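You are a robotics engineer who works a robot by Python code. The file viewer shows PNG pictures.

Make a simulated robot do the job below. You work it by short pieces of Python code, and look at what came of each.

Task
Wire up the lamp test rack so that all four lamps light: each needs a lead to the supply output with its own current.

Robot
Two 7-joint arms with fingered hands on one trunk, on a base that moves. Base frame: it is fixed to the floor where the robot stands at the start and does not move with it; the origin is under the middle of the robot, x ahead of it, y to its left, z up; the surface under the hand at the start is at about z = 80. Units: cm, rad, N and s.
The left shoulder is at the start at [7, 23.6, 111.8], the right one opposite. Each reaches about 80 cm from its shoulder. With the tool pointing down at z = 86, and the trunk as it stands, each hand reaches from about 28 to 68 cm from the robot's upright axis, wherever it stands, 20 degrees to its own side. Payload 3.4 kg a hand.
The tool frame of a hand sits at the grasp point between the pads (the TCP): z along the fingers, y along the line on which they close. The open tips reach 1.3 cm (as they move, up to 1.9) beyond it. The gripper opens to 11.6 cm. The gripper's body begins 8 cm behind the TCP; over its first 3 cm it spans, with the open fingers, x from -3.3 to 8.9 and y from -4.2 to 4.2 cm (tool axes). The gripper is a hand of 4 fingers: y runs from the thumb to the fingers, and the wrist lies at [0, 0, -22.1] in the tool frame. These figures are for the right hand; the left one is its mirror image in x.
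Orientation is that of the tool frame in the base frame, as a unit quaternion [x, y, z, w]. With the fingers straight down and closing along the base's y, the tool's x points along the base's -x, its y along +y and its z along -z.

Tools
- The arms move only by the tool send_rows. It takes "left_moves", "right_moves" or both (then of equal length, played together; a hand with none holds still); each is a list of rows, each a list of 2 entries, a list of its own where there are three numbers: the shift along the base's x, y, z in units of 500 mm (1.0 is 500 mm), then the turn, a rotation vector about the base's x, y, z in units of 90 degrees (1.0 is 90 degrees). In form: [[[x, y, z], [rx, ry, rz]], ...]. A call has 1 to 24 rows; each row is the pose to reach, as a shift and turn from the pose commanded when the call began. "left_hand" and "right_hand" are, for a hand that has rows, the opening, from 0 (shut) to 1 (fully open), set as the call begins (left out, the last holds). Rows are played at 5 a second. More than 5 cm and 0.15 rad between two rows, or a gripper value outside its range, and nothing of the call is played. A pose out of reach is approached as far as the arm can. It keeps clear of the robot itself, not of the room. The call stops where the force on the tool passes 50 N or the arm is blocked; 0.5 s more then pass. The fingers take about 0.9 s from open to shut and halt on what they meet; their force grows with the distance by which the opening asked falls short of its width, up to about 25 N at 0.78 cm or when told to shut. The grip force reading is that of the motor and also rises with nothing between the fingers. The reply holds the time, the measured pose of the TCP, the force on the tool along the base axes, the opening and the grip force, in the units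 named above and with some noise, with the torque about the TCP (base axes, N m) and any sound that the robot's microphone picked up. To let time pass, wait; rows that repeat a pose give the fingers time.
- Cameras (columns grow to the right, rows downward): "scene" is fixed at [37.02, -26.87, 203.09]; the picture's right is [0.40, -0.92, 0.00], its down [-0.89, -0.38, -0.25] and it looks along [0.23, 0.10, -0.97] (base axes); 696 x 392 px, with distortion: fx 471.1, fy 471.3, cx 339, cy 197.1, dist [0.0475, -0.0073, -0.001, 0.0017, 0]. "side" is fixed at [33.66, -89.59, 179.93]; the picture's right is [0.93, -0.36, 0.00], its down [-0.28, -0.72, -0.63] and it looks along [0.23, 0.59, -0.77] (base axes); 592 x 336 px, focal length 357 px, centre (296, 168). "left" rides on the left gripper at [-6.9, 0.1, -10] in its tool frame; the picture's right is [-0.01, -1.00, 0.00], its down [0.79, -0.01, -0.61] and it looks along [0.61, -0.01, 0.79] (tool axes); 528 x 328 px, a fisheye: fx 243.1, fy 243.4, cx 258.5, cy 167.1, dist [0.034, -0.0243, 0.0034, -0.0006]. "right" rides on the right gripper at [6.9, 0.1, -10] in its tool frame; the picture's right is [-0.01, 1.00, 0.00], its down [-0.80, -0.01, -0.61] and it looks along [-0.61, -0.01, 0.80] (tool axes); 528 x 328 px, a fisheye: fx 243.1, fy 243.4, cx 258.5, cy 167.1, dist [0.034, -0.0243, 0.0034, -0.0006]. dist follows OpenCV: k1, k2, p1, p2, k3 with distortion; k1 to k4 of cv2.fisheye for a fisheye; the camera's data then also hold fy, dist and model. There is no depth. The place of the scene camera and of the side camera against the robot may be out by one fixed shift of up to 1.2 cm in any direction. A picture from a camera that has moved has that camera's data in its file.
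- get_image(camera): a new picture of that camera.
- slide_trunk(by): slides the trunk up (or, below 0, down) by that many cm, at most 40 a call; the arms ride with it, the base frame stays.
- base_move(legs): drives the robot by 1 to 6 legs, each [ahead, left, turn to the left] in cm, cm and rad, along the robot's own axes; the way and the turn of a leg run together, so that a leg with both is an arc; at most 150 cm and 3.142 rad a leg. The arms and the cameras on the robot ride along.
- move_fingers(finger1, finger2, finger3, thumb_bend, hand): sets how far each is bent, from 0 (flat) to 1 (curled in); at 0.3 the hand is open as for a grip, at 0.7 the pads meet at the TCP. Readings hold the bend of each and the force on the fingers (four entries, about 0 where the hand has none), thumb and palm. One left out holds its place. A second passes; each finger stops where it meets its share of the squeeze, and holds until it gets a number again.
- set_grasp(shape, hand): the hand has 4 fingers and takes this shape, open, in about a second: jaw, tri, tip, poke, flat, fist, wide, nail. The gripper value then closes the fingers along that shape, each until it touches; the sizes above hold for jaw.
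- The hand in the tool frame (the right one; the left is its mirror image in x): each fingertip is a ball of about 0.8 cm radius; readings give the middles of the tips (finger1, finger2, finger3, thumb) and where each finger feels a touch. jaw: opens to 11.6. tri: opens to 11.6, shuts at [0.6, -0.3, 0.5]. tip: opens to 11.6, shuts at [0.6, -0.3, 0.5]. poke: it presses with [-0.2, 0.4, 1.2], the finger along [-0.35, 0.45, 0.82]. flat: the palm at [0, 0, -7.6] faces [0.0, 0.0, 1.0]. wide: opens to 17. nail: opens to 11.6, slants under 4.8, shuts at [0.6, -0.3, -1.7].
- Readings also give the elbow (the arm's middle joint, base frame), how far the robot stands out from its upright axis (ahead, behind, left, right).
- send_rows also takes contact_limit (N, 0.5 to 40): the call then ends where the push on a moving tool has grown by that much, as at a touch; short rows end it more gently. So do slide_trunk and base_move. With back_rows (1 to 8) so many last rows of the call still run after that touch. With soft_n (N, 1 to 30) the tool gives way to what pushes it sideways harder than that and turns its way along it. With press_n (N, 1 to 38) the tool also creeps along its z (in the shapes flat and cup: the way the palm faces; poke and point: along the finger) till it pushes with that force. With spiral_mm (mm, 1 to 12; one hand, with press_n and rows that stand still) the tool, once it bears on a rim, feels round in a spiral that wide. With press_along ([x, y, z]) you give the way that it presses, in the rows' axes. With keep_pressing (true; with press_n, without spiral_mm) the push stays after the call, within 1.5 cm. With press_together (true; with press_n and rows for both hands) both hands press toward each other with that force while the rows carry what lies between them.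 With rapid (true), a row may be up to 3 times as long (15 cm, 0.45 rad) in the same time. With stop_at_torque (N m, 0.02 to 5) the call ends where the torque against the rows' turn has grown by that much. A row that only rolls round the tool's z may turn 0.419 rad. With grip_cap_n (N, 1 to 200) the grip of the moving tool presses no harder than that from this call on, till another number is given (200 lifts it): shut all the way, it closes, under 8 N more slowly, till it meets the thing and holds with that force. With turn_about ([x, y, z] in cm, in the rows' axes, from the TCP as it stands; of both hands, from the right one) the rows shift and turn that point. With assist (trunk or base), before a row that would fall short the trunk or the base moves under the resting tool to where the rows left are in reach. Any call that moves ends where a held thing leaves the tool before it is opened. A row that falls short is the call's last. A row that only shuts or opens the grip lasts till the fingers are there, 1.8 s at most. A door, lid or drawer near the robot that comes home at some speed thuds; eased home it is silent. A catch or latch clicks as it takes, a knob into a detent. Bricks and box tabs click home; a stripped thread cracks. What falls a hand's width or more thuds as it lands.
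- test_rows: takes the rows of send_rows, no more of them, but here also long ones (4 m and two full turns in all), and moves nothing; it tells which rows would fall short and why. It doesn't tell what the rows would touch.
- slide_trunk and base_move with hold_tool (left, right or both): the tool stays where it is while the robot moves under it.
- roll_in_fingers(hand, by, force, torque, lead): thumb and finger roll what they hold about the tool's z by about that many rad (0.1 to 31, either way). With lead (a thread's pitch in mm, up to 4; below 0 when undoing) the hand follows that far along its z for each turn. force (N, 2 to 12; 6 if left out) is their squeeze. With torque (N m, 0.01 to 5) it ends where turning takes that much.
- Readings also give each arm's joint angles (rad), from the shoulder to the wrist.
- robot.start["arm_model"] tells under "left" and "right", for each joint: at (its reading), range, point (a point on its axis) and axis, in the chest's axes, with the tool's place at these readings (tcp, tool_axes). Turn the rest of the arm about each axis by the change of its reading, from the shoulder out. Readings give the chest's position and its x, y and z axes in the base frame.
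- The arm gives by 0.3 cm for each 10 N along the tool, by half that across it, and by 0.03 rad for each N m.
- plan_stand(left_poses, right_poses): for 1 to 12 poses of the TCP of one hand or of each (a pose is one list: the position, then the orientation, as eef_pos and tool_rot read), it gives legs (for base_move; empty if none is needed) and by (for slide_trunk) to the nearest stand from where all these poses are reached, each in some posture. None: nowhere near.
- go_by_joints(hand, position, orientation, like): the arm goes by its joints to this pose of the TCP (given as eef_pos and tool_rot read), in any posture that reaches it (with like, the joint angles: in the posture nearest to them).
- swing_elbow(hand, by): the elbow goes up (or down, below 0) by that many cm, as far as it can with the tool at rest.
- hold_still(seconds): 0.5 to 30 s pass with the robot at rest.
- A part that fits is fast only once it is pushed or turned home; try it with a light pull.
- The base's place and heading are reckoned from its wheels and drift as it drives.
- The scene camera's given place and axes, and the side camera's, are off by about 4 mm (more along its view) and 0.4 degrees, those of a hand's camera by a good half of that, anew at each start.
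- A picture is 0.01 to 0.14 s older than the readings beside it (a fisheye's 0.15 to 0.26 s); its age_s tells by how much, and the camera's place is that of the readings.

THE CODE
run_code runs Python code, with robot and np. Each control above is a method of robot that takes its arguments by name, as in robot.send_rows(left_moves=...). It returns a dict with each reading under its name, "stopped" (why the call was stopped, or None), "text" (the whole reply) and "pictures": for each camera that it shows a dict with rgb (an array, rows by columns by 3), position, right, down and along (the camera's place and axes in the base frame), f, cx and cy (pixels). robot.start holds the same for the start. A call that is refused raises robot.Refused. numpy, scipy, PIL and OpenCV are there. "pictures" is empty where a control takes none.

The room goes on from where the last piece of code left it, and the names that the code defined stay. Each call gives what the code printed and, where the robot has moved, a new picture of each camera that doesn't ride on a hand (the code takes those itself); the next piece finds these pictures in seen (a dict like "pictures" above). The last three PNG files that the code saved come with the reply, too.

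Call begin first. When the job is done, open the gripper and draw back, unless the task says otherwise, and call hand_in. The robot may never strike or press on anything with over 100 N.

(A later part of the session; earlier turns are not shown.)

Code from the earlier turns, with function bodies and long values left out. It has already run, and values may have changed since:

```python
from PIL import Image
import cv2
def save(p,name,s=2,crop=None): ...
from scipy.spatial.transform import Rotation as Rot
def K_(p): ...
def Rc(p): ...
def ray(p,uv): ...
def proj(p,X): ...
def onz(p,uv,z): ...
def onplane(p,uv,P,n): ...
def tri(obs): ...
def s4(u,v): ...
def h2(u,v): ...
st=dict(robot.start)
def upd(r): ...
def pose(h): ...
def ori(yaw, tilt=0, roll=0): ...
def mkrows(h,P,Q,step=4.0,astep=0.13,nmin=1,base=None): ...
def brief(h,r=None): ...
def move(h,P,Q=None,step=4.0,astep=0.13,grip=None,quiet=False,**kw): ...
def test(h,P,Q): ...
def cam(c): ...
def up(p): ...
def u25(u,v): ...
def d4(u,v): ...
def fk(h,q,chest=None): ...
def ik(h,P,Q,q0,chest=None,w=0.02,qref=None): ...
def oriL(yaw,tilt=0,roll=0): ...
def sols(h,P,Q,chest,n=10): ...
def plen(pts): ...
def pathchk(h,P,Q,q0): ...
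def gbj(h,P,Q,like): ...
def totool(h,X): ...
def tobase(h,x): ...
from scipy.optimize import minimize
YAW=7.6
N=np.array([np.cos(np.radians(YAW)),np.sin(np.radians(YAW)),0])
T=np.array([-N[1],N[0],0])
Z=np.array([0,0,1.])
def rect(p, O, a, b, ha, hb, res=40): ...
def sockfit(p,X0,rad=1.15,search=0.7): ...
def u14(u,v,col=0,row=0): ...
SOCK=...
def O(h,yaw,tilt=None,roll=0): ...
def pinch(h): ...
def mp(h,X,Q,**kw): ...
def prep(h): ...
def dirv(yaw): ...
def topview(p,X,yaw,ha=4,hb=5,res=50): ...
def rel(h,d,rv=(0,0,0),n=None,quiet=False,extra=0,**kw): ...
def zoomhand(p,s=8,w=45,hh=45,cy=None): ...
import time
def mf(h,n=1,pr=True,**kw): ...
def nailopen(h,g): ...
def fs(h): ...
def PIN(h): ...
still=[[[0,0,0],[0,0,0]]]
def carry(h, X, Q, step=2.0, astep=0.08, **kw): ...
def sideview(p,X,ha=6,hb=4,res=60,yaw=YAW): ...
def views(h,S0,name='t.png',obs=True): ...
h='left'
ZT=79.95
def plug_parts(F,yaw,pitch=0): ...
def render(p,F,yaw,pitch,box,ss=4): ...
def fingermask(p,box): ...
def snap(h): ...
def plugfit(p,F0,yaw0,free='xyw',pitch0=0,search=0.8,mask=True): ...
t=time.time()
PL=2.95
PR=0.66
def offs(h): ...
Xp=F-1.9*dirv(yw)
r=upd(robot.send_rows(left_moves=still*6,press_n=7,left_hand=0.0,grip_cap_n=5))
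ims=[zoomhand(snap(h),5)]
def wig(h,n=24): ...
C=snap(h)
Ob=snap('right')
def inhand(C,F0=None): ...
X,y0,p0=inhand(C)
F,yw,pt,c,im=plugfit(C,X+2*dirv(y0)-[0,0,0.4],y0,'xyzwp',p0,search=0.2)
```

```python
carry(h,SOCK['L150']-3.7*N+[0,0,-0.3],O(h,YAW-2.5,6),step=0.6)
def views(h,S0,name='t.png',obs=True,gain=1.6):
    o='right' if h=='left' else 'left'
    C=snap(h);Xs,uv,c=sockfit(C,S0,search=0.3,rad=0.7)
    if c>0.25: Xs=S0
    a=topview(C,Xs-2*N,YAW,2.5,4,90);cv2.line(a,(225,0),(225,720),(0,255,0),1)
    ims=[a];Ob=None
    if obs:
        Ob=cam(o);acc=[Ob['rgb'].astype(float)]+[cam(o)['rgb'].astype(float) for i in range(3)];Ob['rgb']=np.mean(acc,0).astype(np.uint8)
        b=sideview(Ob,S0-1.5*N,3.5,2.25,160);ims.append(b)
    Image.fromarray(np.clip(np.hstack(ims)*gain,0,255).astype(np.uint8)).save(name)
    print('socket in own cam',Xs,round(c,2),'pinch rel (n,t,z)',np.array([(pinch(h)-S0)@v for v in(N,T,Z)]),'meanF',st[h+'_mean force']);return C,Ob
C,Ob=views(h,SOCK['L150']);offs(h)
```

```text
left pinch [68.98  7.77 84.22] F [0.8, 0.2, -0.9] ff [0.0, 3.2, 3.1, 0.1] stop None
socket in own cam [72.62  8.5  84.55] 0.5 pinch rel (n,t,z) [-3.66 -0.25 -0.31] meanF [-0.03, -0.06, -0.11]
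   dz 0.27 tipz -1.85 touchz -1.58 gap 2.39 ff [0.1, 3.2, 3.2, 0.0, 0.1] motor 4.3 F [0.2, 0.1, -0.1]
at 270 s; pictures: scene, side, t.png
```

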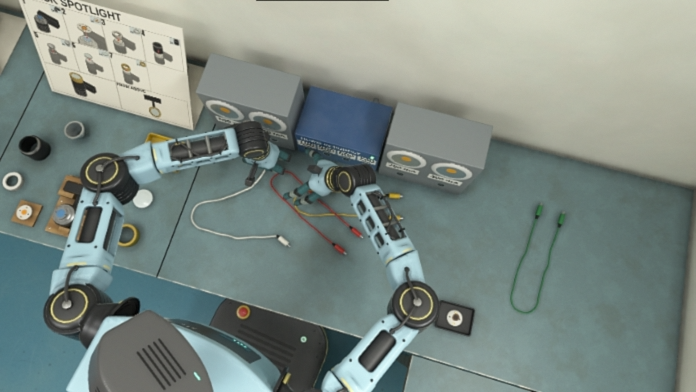

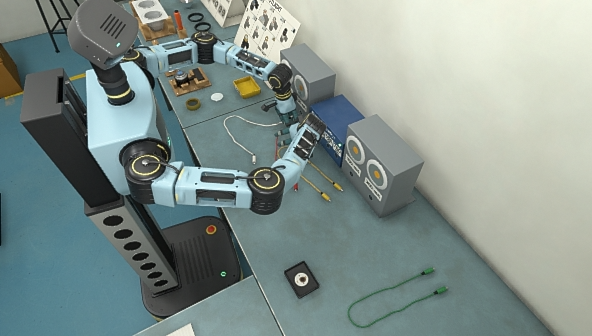

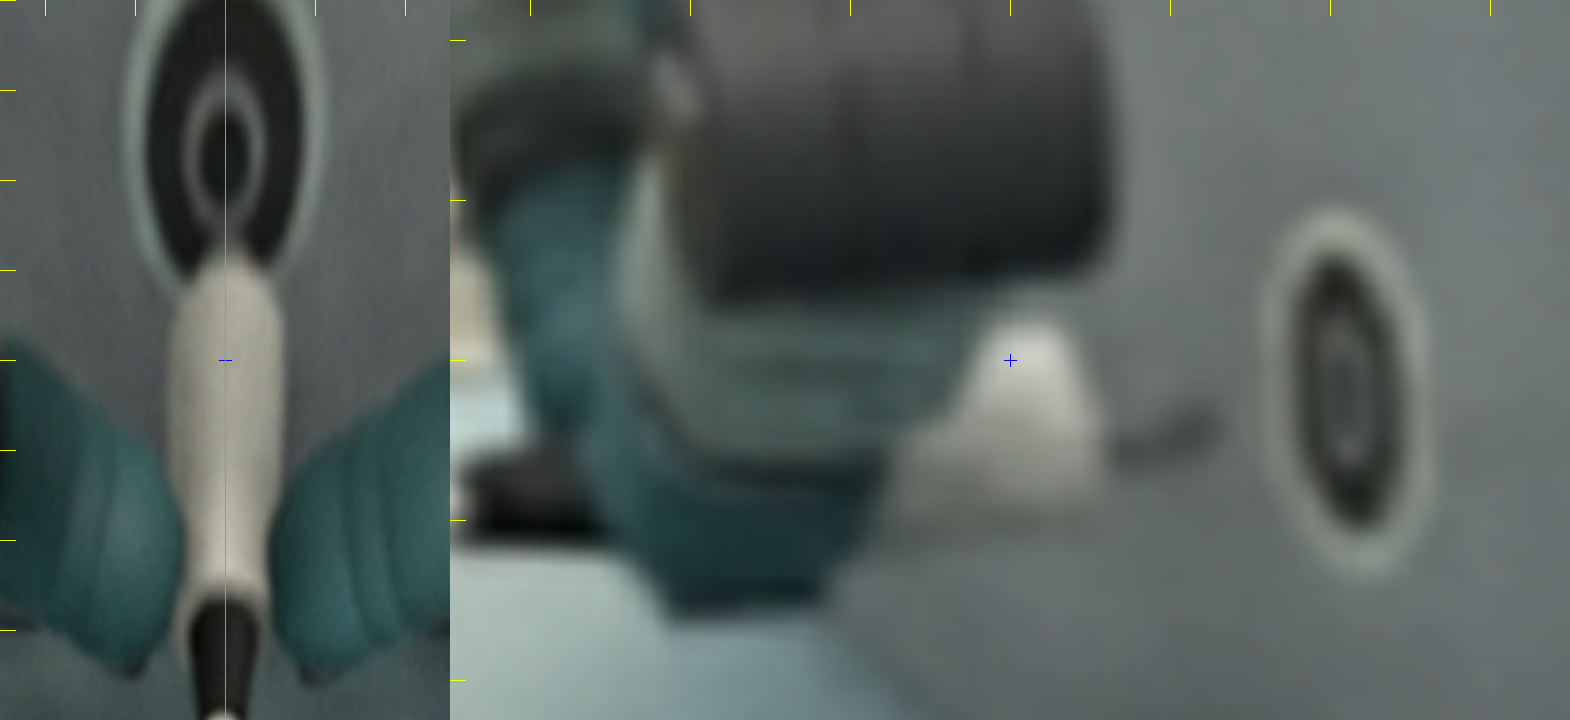

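```python
rel(h,0.6*N+[0,0,0.08],n=3)
r=rel(h,0.55*N,n=8,contact_limit=1.5);offs(h)
C,Ob=views(h,SOCK['L150']);offs(h)
```

```text
left pinch [69.55  7.87 84.41] F [1.1, 0.3, -0.1] ff [0.1, 3.2, 3.2, 0.0, 0.0, 0.0] stop None
left pinch [69.88  8.01 84.44] F [0.7, -0.1, 0.1] ff [0.0, 3.0, 3.1, 0.0, 0.1, 0.0] stop stopped in row 8 (left hand): the force on the tool changed by as much as was asked; the commanded pose now lies on the row's line, as far along as the tool got
   dz 0.26 tipz -1.85 touchz -1.6 gap 2.39 ff [0.0, 3.0, 3.1, 0.0, 0.1] motor 4.9 F [0.7, -0.1, 0.1]
socket in own cam [72.62  8.5  84.55] 0.4 pinch rel (n,t,z) [-2.78 -0.15 -0.16] meanF [0.25, 0.23, 0.04]
   dz 0.26 tipz -1.85 touchz -1.6 gap 2.39 ff [0.1, 3.2, 3.2, 0.0, 0.0] motor 4.8 F [-0.1, -0.2, -0.7]
at 275 s; pictures: scene, side, t.png
```

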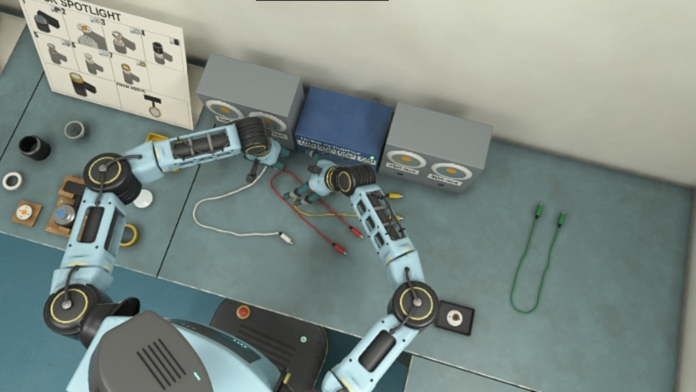

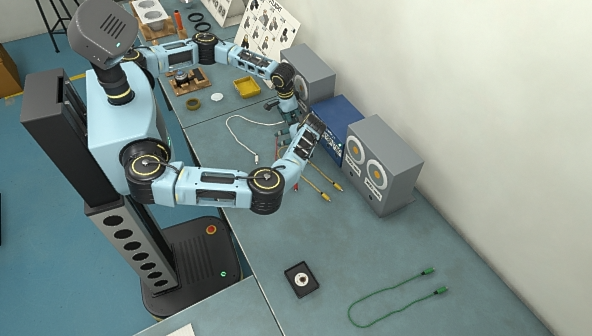

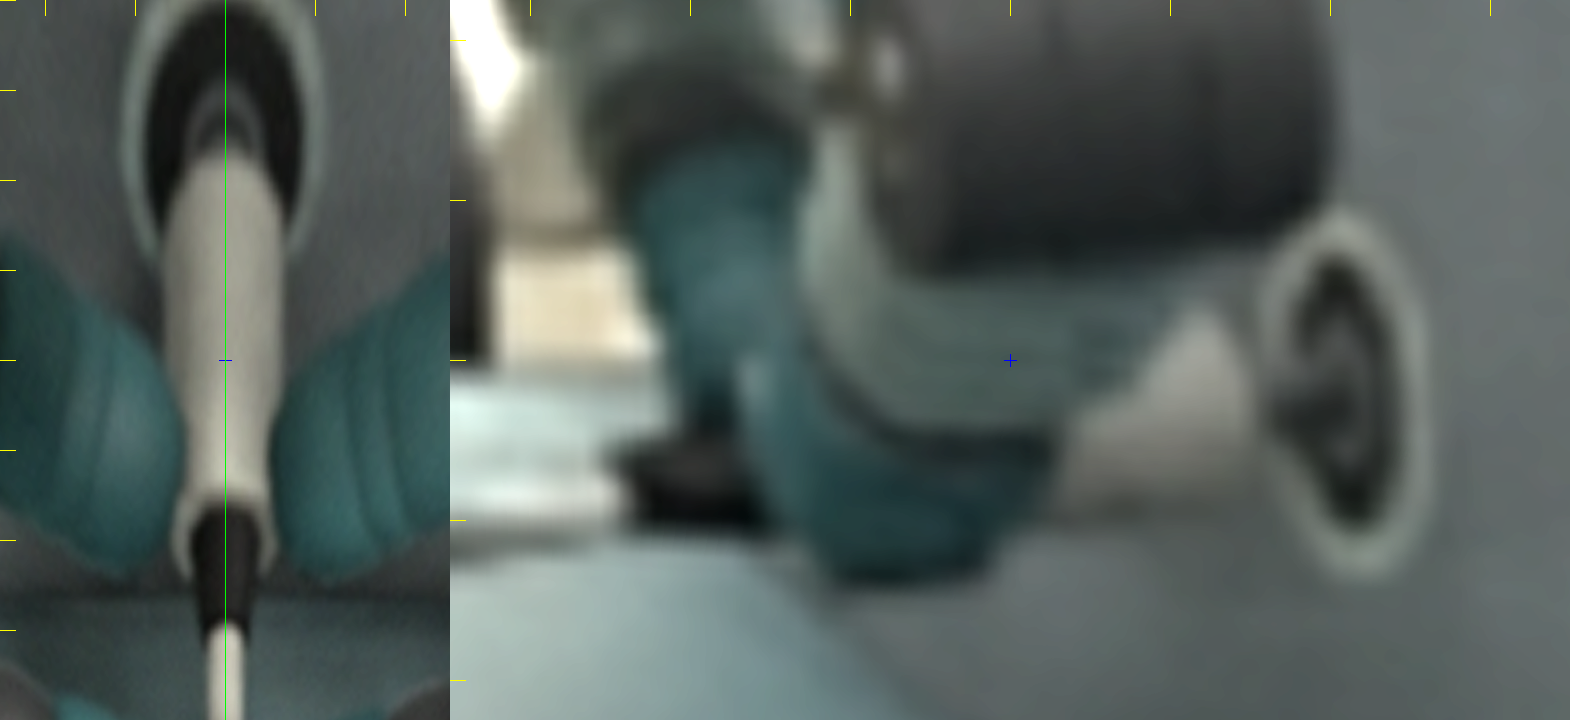

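```python
def prel(h,d,dt=0,dy=0,n=6,extra=2,**kw):
    # shift of the pinch point, with tilt change dt and yaw change dy (deg) about it
    p,q=pose(h);off=q.apply(PIN(h));rv=(Rot.from_euler('z',dy,degrees=True)*Rot.from_rotvec(-T*np.radians(dt))).as_rotvec()
    rows=[]
    for i in range(1,n+1):
        f=i/n;sh=np.array(d,float)*f+off-Rot.from_rotvec(rv*f).apply(off)
        rows.append([list(sh/50),list(rv*f/(np.pi/2))])
    r=upd(robot.send_rows(**{h+'_moves':rows+[rows[-1]]*extra},**kw))
    Fm=np.array(st.get(h+'_mean force') or st[h+'_ft_force'])
    print(h,'pinch',pinch(h),'F(n,t,z)',np.array([np.array(st[h+'_ft_force'])@v for v in(N,T,Z)]),'ff',st[h+'_finger forces'][:4],'stop',r['stopped'],[l for l in r['text'].split('\n') if 'sound' in l or 'click' in l or 'heard' in l]);return r
prel(h,0.3*N+[0,0,0.05],dt=1.5,contact_limit=3)
C,Ob=views(h,SOCK['L150']);offs(h)
save(up(Ob),'r.png',2)
```

```text
left pinch [70.03  7.89 84.34] F(n,t,z) [-1.46  0.4  -1.  ] ff [0.0, 3.0, 3.3, 0.0] stop stopped in row 6 (left hand): the force on the tool changed by as much as was asked; the commanded pose now lies on the row's line, as far along as the tool got []
socket in own cam [72.62  8.5  84.55] 0.4 pinch rel (n,t,z) [-2.66 -0.29 -0.17] meanF [-1.29, -0.17, -0.43]
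   dz 0.27 tipz -1.85 touchz -1.58 gap 2.39 ff [0.0, 3.0, 3.3, 0.0, 0.0] motor 5.1 F [-1.3, 0.8, 0.0]
at 277 s; pictures: scene, side, t.png, r.png
```

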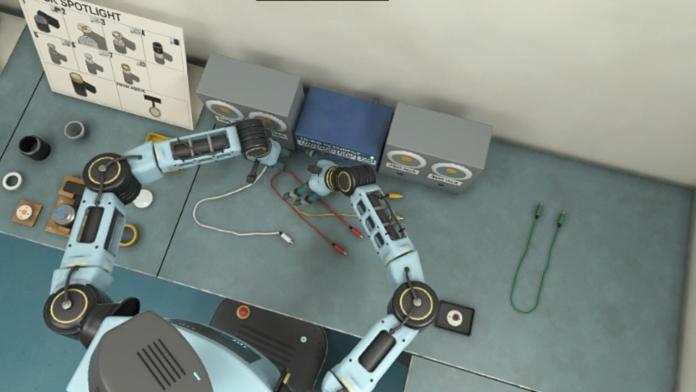

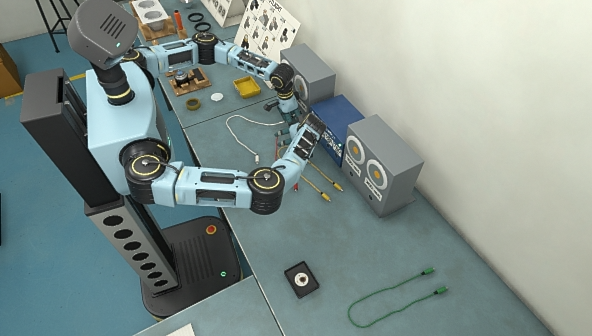

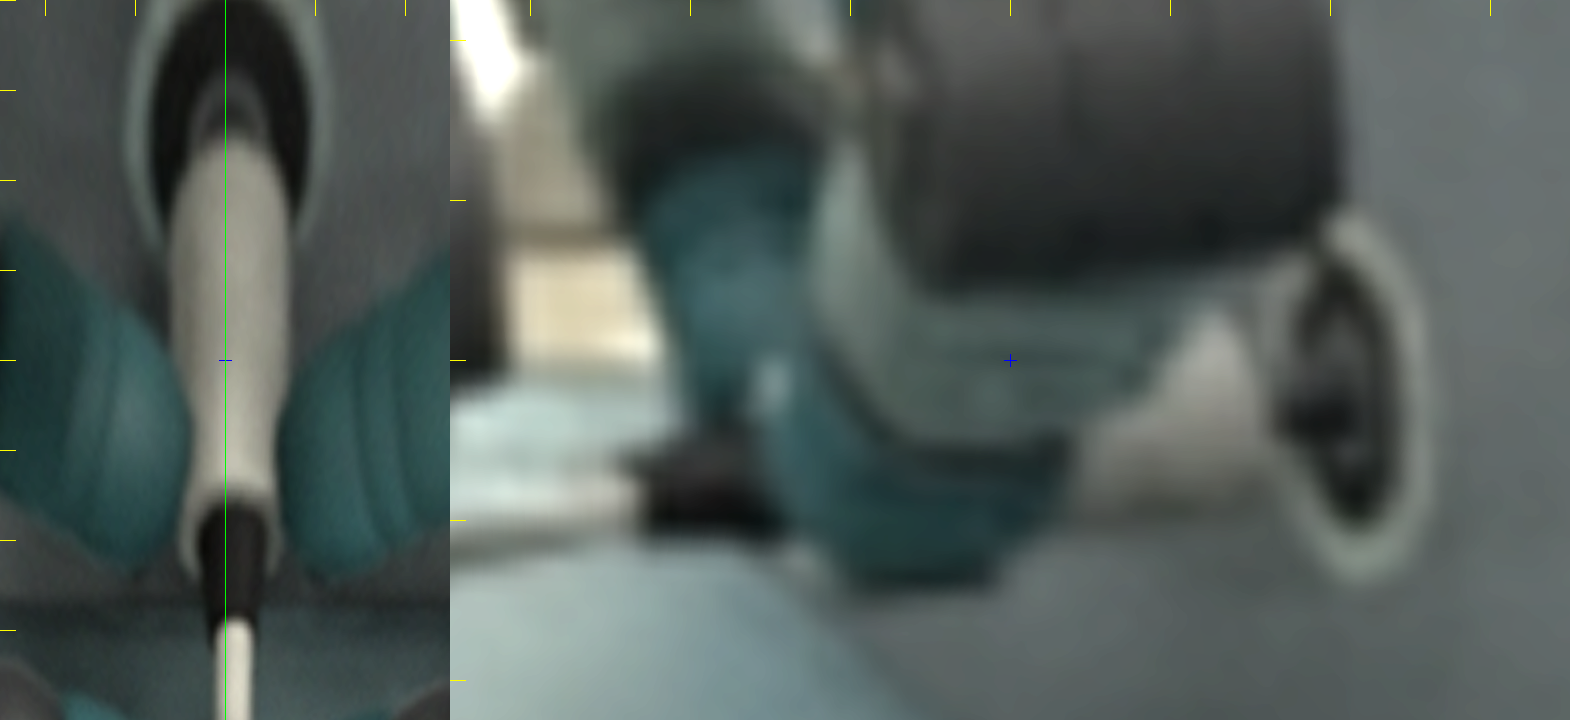

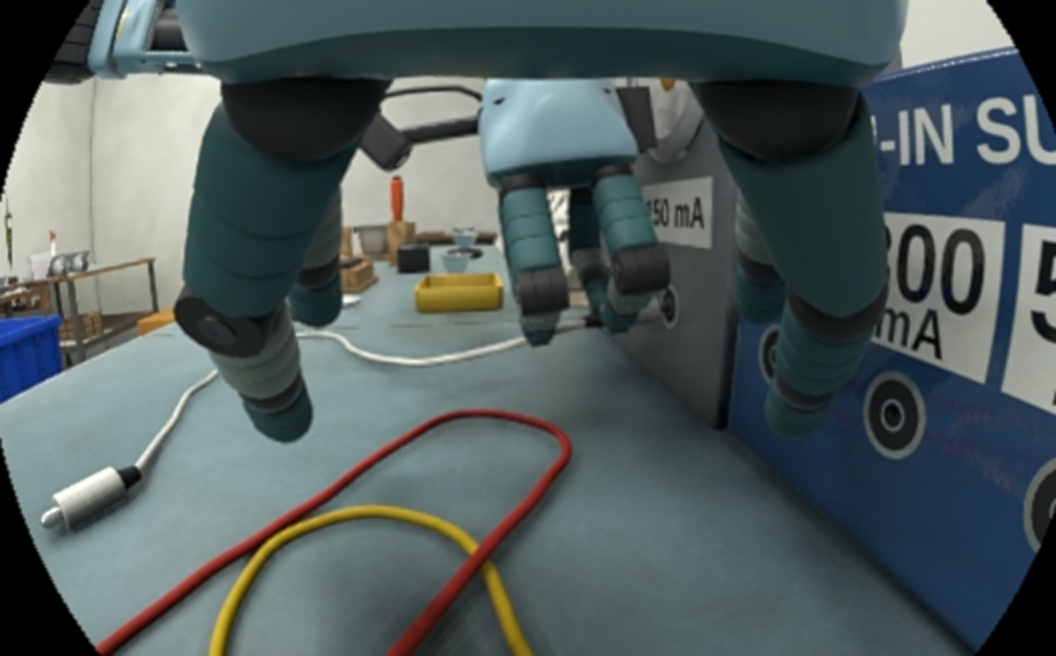

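```python
prel(h,0.1*N+[0,0,0.35],dt=3,n=8,contact_limit=4)
C,Ob=views(h,SOCK['L150']);offs(h)
```

```text
left pinch [70.03  7.95 84.88] F(n,t,z) [-2.62  0.05 -0.9 ] ff [0.0, 2.9, 3.0, 0.0] stop None []
socket in own cam [72.62  8.5  84.55] 0.46 pinch rel (n,t,z) [-2.63 -0.2   0.33] meanF [-2.49, 0.12, -0.63]
   dz 0.24 tipz -1.85 touchz -1.61 gap 2.39 ff [0.0, 2.7, 2.9, 0.0, 0.0] motor 5.1 F [-3.6, 0.3, -1.3]
at 280 s; pictures: scene, side, t.png
```

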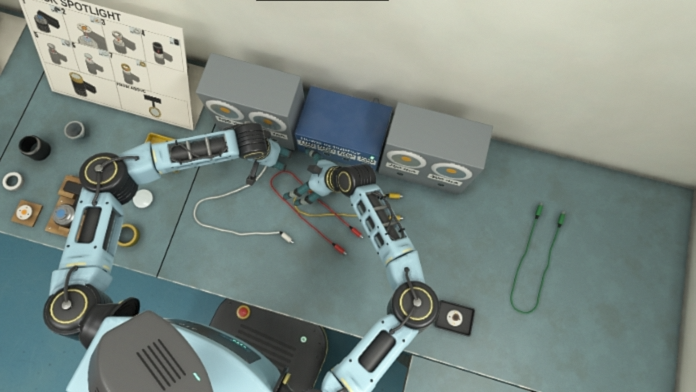

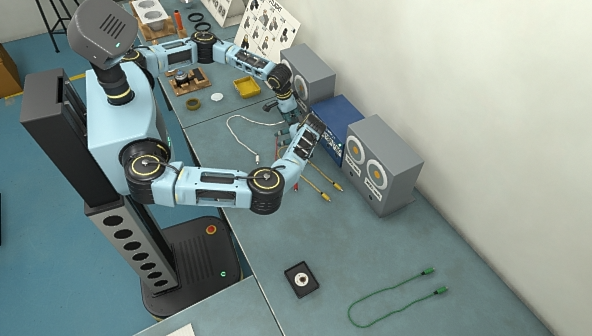

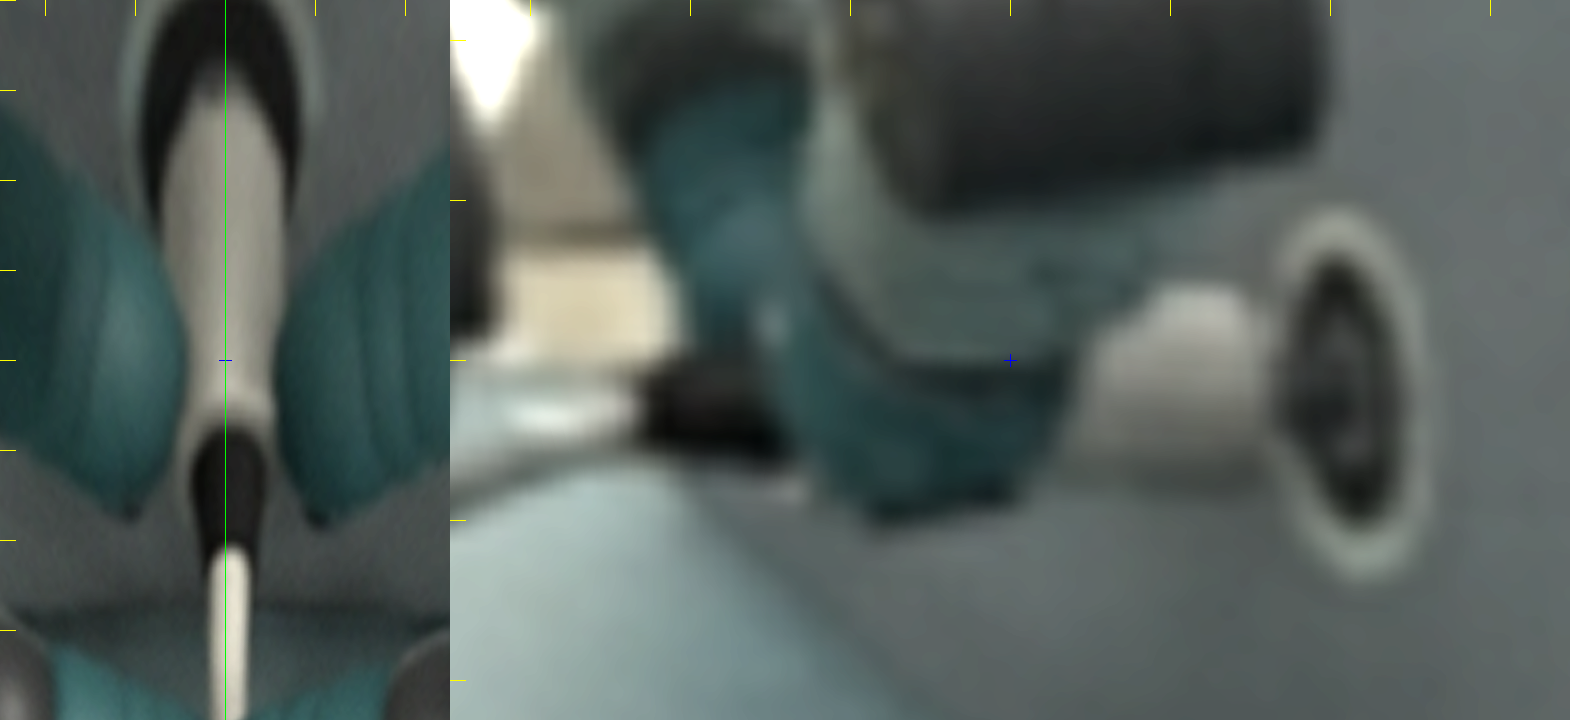

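```python
def ftp(h):
    F=np.array(st.get(h+'_mean force') or st[h+'_ft_force']);M=np.array(st[h+'_torque'])*100+np.cross(pose(h)[0]-pinch(h),F)
    print('   F',np.array([F@v for v in(N,T,Z)]),'M about pinch (Ncm)',np.array([M@v for v in(N,T,Z)]),'tilt',round(np.degrees(np.arcsin(pose(h)[1].apply([0,0,1])@N)),1))
ftp(h)
prel(h,[0,0,0],dt=4,n=8,contact_limit=4);ftp(h)
r=upd(robot.send_rows(left_moves=still*5,left_hand=0.0,grip_cap_n=14));offs(h);ftp(h)
C,Ob=views(h,SOCK['L150']);offs(h)
```

```text
F [-2.45  0.45 -0.63] M about pinch (Ncm) [ 2.47  0.86 -0.51] tilt 10.6
left pinch [70.06  7.95 84.83] F(n,t,z) [-3.74  0.7  -0.3 ] ff [0.0, 2.8, 2.9, 0.0] stop None []
   F [-3.39  0.09 -0.38] M about pinch (Ncm) [ 0.49  1.74 -0.84] tilt 14.6
   dz 0.14 tipz -1.77 touchz -1.63 gap 2.11 ff [0.0, 9.0, 9.4, 0.0, 0.1] motor 14.0 F [-3.1, -0.6, -0.5]
   F [-2.96  0.2  -0.64] M about pinch (Ncm) [2.97 2.17 0.96] tilt 14.6
socket in own cam [72.62  8.5  84.55] 0.39 pinch rel (n,t,z) [-2.6  -0.2   0.29] meanF [-3.3, 0.03, -0.48]
   dz 0.19 tipz -1.77 touchz -1.58 gap 2.11 ff [0.1, 8.9, 9.4, 0.1, 0.0] motor 13.8 F [-2.8, 0.0, -0.4]
at 284 s; pictures: scene, side, t.png
```

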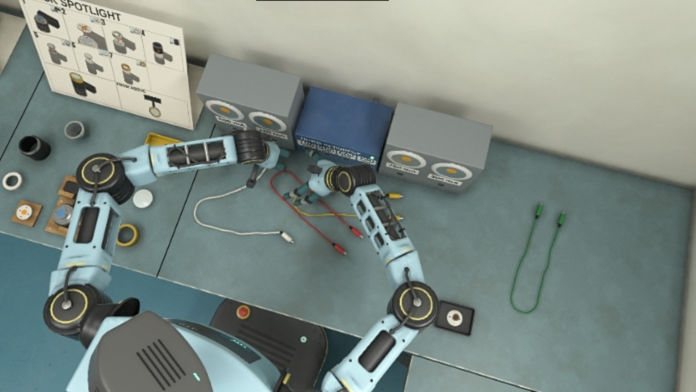

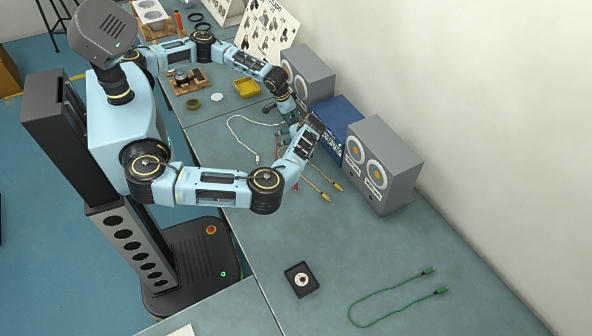

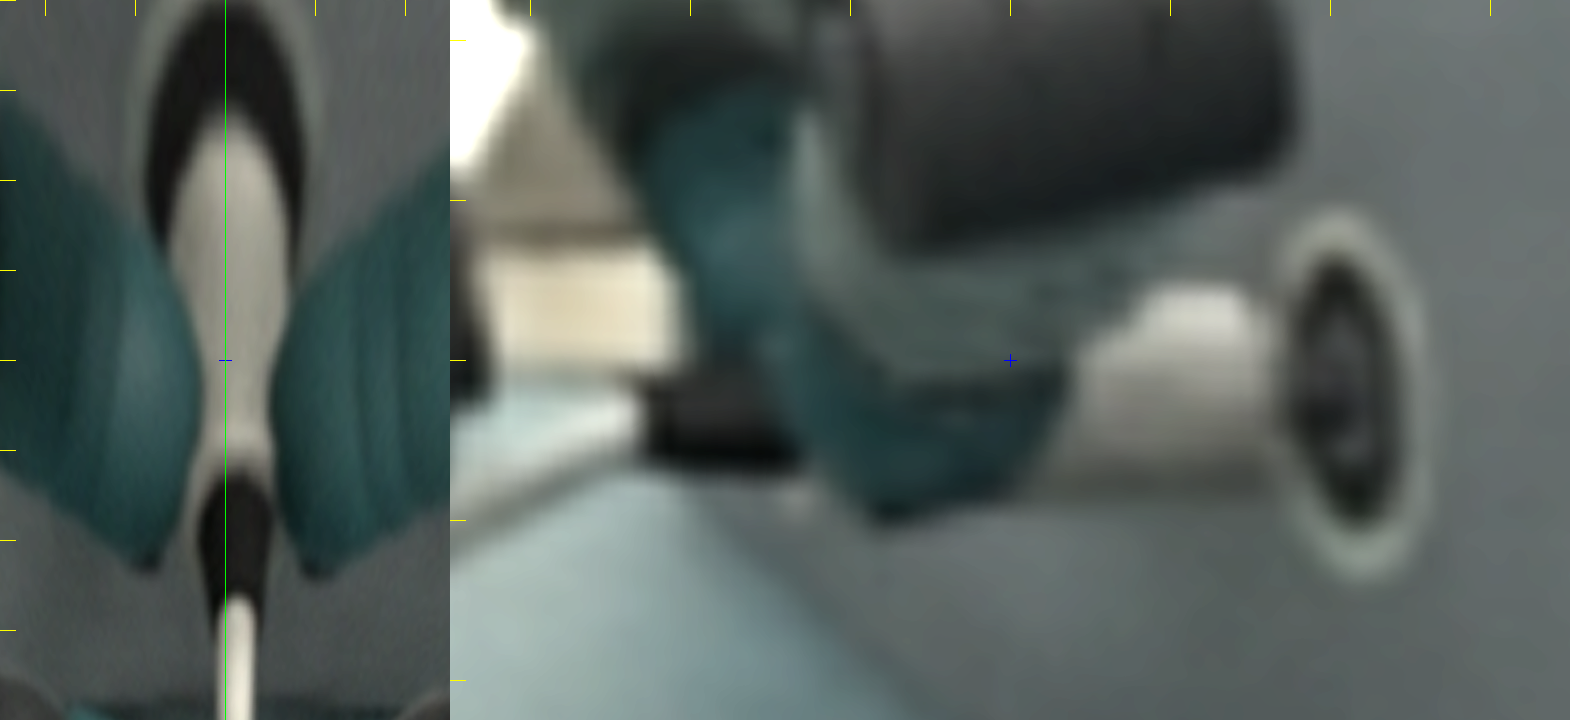

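```python
prel(h,0.1*N+0.04*T+[0,0,0.06],n=2);ftp(h)
for i in range(4):
    r=prel(h,0.15*N,n=2);ftp(h);offs(h)
    if -(np.array(st[h+'_mean force'])@N)>10: break
C,Ob=views(h,SOCK['L150']);offs(h)
```

```text
left pinch [70.08  7.94 84.91] F(n,t,z) [-5.21  1.    0.9 ] ff [0.0, 9.3, 9.7, 0.0] stop None []
   F [-4.16  0.13 -0.44] M about pinch (Ncm) [2.56 3.09 2.16] tilt 14.7
left pinch [70.18  7.99 84.86] F(n,t,z) [-5.21  1.   -0.5 ] ff [0.0, 9.4, 9.8, 0.1] stop None []
   F [-5.5   0.2  -0.16] M about pinch (Ncm) [-3.48  5.21  1.17] tilt 14.7
   dz 0.07 tipz -1.77 touchz -1.71 gap 2.11 ff [0.0, 9.4, 9.8, 0.1, 0.0] motor 13.9 F [-5.3, 0.3, -0.5]
left pinch [70.35  8.02 85.  ] F(n,t,z) [-6.93  1.02 -0.2 ] ff [0.0, 10.1, 10.1, 0.1] stop None []
   F [-7.01 -0.02 -0.18] M about pinch (Ncm) [-2.51  4.24  1.6 ] tilt 14.7
   dz 0.11 tipz -1.81 touchz -1.69 gap 2.18 ff [0.0, 10.1, 10.1, 0.1, 0.0] motor 14.4 F [-7.0, 0.1, -0.2]
left pinch [70.34  8.04 84.85] F(n,t,z) [-8.5   0.53  0.2 ] ff [0.0, 10.6, 10.7, 0.0] stop None []
   F [-9.17  0.18 -0.22] M about pinch (Ncm) [-2.    1.82  1.49] tilt 14.9
   dz 0.12 tipz -1.81 touchz -1.69 gap 2.18 ff [0.0, 10.6, 10.7, 0.0, 0.0] motor 14.2 F [-8.5, -0.6, 0.2]
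left pinch [70.5   8.03 84.76] F(n,t,z) [-11.13  -0.23   1.7 ] ff [0.0, 11.4, 11.4, 0.1] stop None []
   F [-10.8    0.39   0.35] M about pinch (Ncm) [ 0.42 -2.15 -0.67] tilt 14.9
   dz 0.17 tipz -1.9 touchz -1.73 gap 2.14 ff [0.0, 11.4, 11.4, 0.1, 0.0] motor 13.7 F [-11.0, -1.7, 1.7]
socket in own cam [72.62  8.5  84.55] 0.33 pinch rel (n,t,z) [-2.14 -0.18  0.2 ] meanF [-11.35, -1.38, 0.36]
   dz 0.19 tipz -1.9 touchz -1.71 gap 2.14 ff [0.0, 11.5, 11.6, 0.0, 0.0] motor 14.1 F [-11.9, -1.2, 0.6]
at 289 s; pictures: scene, side, t.png
```

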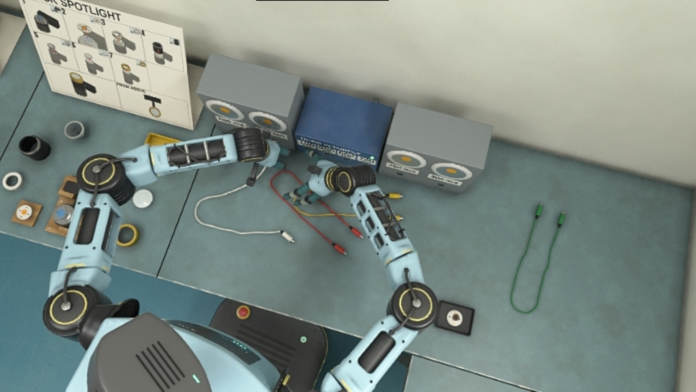

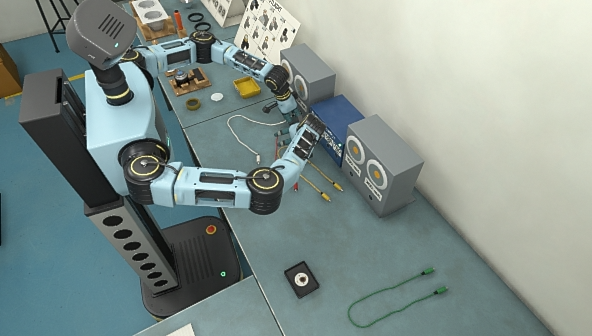

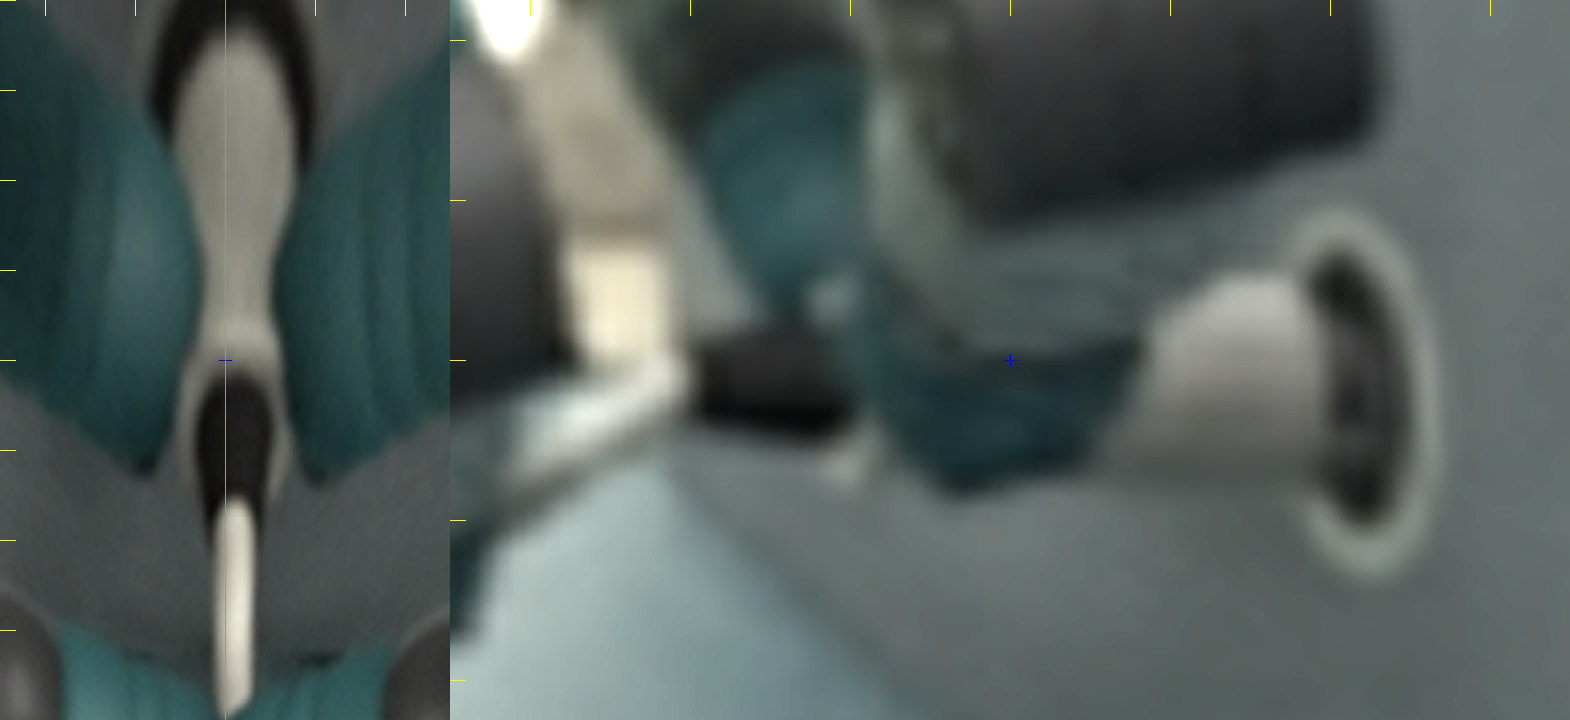

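```python
for i in range(3):
    r=prel(h,0.12*N+[0,0,-0.02],n=2);ftp(h);offs(h)
    print([k for k in r if k not in robot.start])
    if -(np.array(st[h+'_mean force'])@N)>16 or -(np.array(st[h+'_mean force'])@N)<8: break
C,Ob=views(h,SOCK['L150']);offs(h)
```

```text
left pinch [70.7   7.89 84.78] F(n,t,z) [-9.72  0.49  0.  ] ff [0.0, 11.4, 12.2, 0.0] stop None []
   F [-10.11   0.41   0.4 ] M about pinch (Ncm) [-1.32  5.68  0.21] tilt 14.6
   dz 0.22 tipz -1.9 touchz -1.68 gap 2.14 ff [0.0, 11.4, 12.2, 0.0, 0.0] motor 13.9 F [-9.7, -0.8, 0.0]
['left_mean force', 'left_touch', 'right_mean force', "left joints allow a turn about the tool's z of"]
left pinch [70.75  8.05 84.67] F(n,t,z) [-9.28  0.73  0.9 ] ff [0.0, 11.3, 11.7, 0.0] stop None ['heard: snap']
   F [-9.4   0.6   0.18] M about pinch (Ncm) [0.92 2.58 4.86] tilt 14.6
   dz 0.22 tipz -1.9 touchz -1.68 gap 2.14 ff [0.0, 11.3, 11.7, 0.0, 0.0] motor 14.0 F [-9.3, -0.5, 0.9]
['left_mean force', 'left_touch', 'right_mean force', "left joints allow a turn about the tool's z of", 'heard']
left pinch [70.8   8.05 84.88] F(n,t,z) [-11.58   0.13   0.2 ] ff [0.0, 11.1, 11.8, 0.0] stop None []
   F [-10.1    0.82   0.48] M about pinch (Ncm) [ 2.15  2.39 -0.37] tilt 14.6
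   dz 0.26 tipz -1.9 touchz -1.64 gap 2.14 ff [0.0, 11.1, 11.8, 0.0, 0.1] motor 13.7 F [-11.5, -1.4, 0.2]
['left_mean force', 'left_touch', 'right_mean force', "left joints allow a turn about the tool's z of"]
socket in own cam [72.62  8.5  84.55] 0.37 pinch rel (n,t,z) [-1.86 -0.21  0.33] meanF [-10.39, -0.68, 0.36]
   dz 0.21 tipz -1.9 touchz -1.69 gap 2.14 ff [0.1, 11.2, 11.8, 0.0, 0.0] motor 14.2 F [-10.1, -0.8, 0.3]
at 293 s; pictures: scene, side, t.png
```

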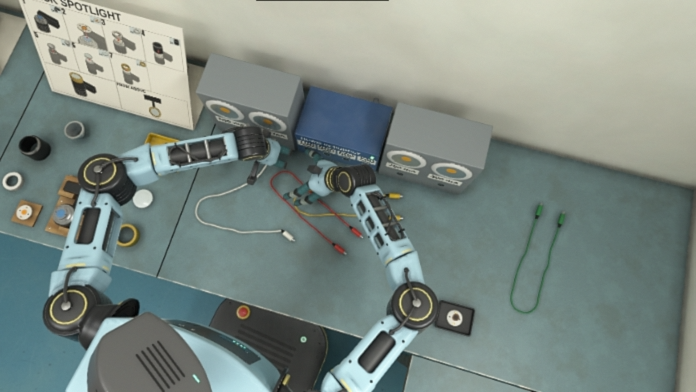

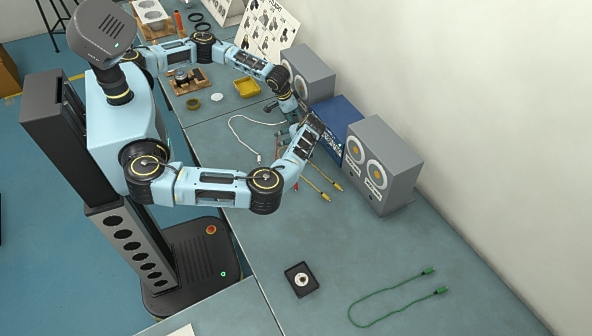

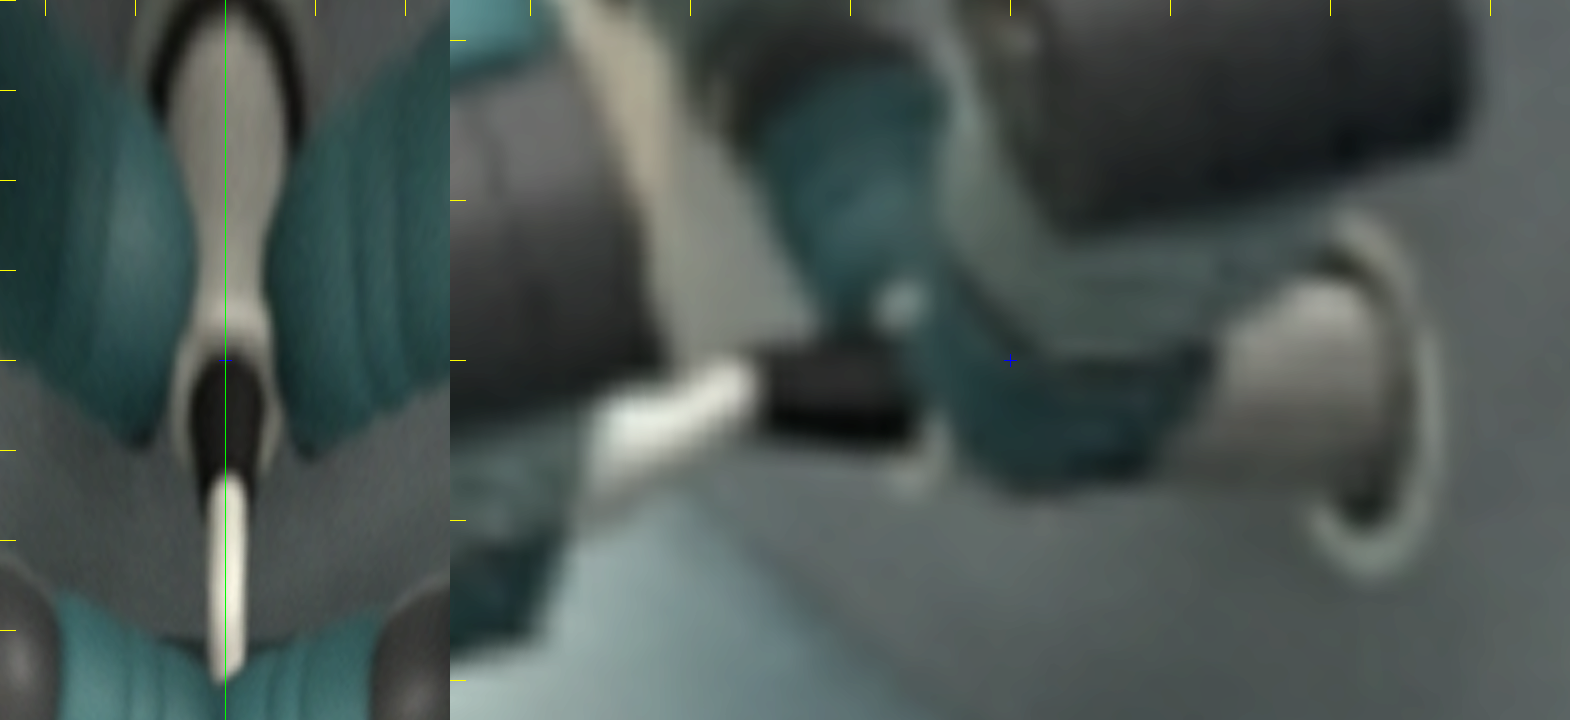

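```python
def Fn(h): return float(np.array(st[h+'_mean force'])@N)
prel(h,0.1*N,n=2);ftp(h)
def unload(h,target=2.0):
    for i in range(8):
        f=Fn(h)
        if f>target-0.7: break
        prel(h,-min(0.3,(target-f)/35+0.02)*N,n=2)
    ftp(h)
unload(h)
r=upd(robot.send_rows(left_moves=still*4,left_hand=0.19));print(st['left_fingertips'],st['left_finger forces'],st['left_ft_force'])
rel(h,[0,0,2.5]-0.5*N,n=4);rel(h,[0,0,2]-4*N,n=3)
C=snap(h);Ob=snap('right');save(np.hstack([up(C),up(Ob)]),'l.png',1.5)
```

```text
left pinch [70.82  8.07 84.89] F(n,t,z) [-11.52   1.34   0.5 ] ff [0.0, 11.4, 11.9, 0.0] stop None []
   F [-11.59   0.13   0.8 ] M about pinch (Ncm) [ 2.    0.87 -1.29] tilt 14.6
left pinch [70.77  8.08 84.88] F(n,t,z) [-5.09  0.38  0.4 ] ff [0.0, 11.3, 11.0, 0.1] stop None []
left pinch [70.71  8.02 84.88] F(n,t,z) [2.02 0.03 1.8 ] ff [0.0, 10.9, 10.2, 0.1] stop None []
left pinch [70.69  8.02 84.86] F(n,t,z) [ 2.66 -0.46  0.7 ] ff [0.1, 10.5, 10.0, 0.0] stop None []
   F [ 1.86 -0.23  0.71] M about pinch (Ncm) [-4.86  1.61 -1.83] tilt 14.3
[[-1.93, 1.93, -1.85], [1.94, 1.99, -1.88], [1.93, -1.94, -1.68], [-1.87, -2.06, -1.73]] [0.0, 0.1, 0.0, 0.1, 0.1, 0.1] [0.5, 1.0, -0.7]
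left pinch [70.16  8.03 87.21] F [-0.5, 0.4, 0.3] ff [0.1, 0.1, 0.1, 0.1, 0.0, 0.0] stop None
left pinch [66.24  7.43 89.2 ] F [-0.2, 0.0, 0.1] ff [0.1, 0.1, 0.0, 0.0, 0.0, 0.0] stop None
at 302 s; pictures: scene, side, l.png
```

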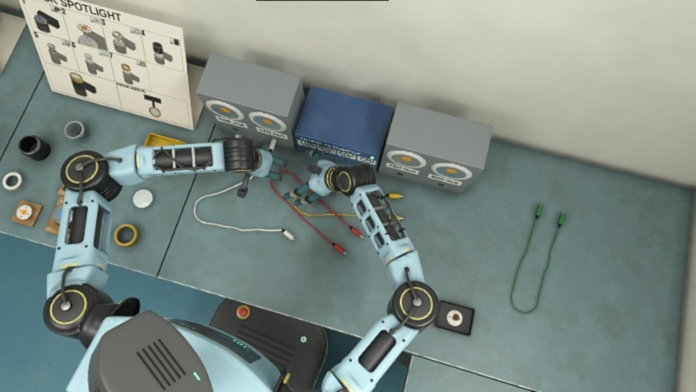

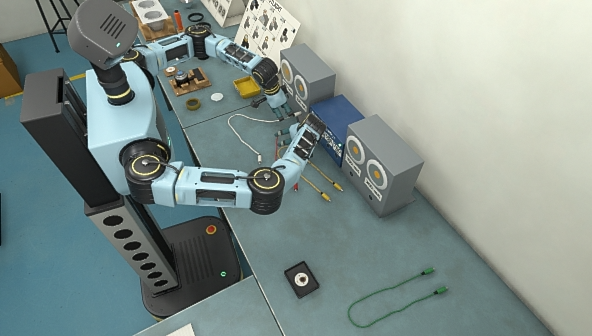

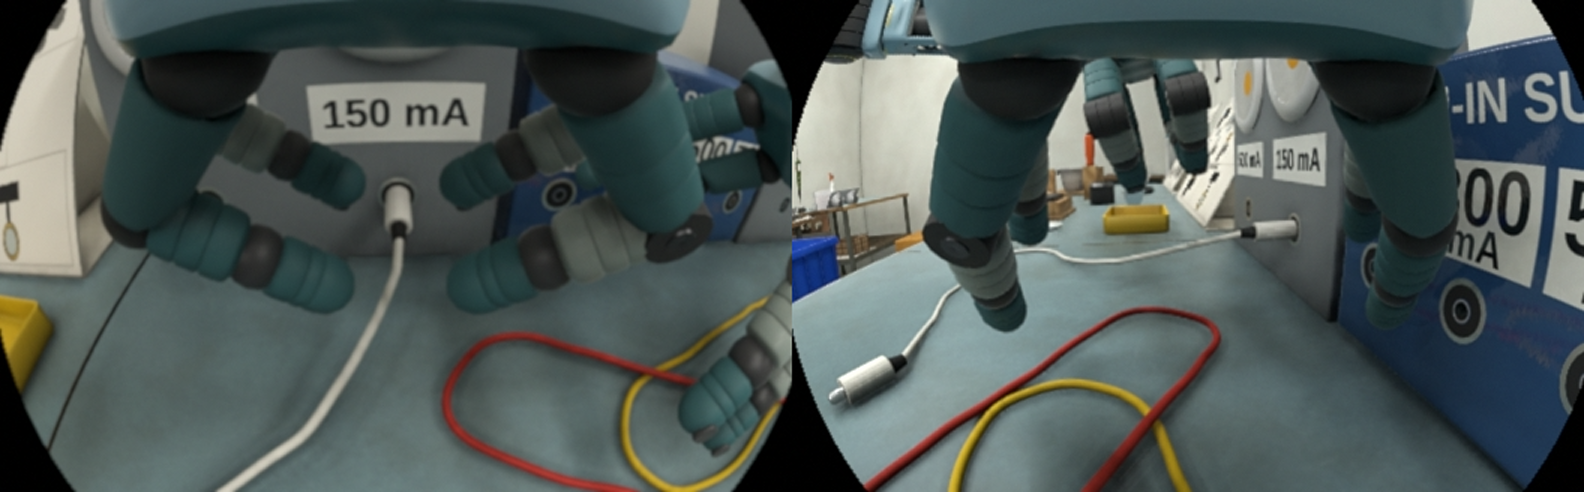

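```python
def u2(u,v): return (527-((u+.5)/2-.5),327-((v+.5)/2-.5))
P,Q=C['tcp']
for n,uv in dict(pip=(860,340),pip_low=(850,374),dip=(668,352),dip_low=(672,396),tip=(588,378),mid_low=(770,388)).items():
    print(n,Q.inv().apply(onplane(C,u2(*uv),P+Q.apply([-1.9,0,0]),Q.apply([1,0,0]))-P))
move('right',[62,-20,92],O('right',YAW+82,35),quiet=True)
S=cam('scene');a=onz(S,(283,231),80.5);b=onz(S,(295,240),80.5);print(a,b,np.degrees(np.arctan2(*(b-a)[[1,0]])))
save(S,'s.png',4,(180,120,430,290))
```

```text
pip [-1.9   6.56 -2.9 ]
pip_low [-1.9   7.12 -1.53]
dip [-1.9   2.34 -2.53]
dip_low [-1.9   2.83 -0.78]
tip [-1.9   0.89 -1.58]
mid_low [-1.9   5.13 -1.03]
[52.21 -4.2  80.5 ] [51.28 -8.11 80.5 ] -103.27157088687547
at 303 s; pictures: scene, side, s.png
```

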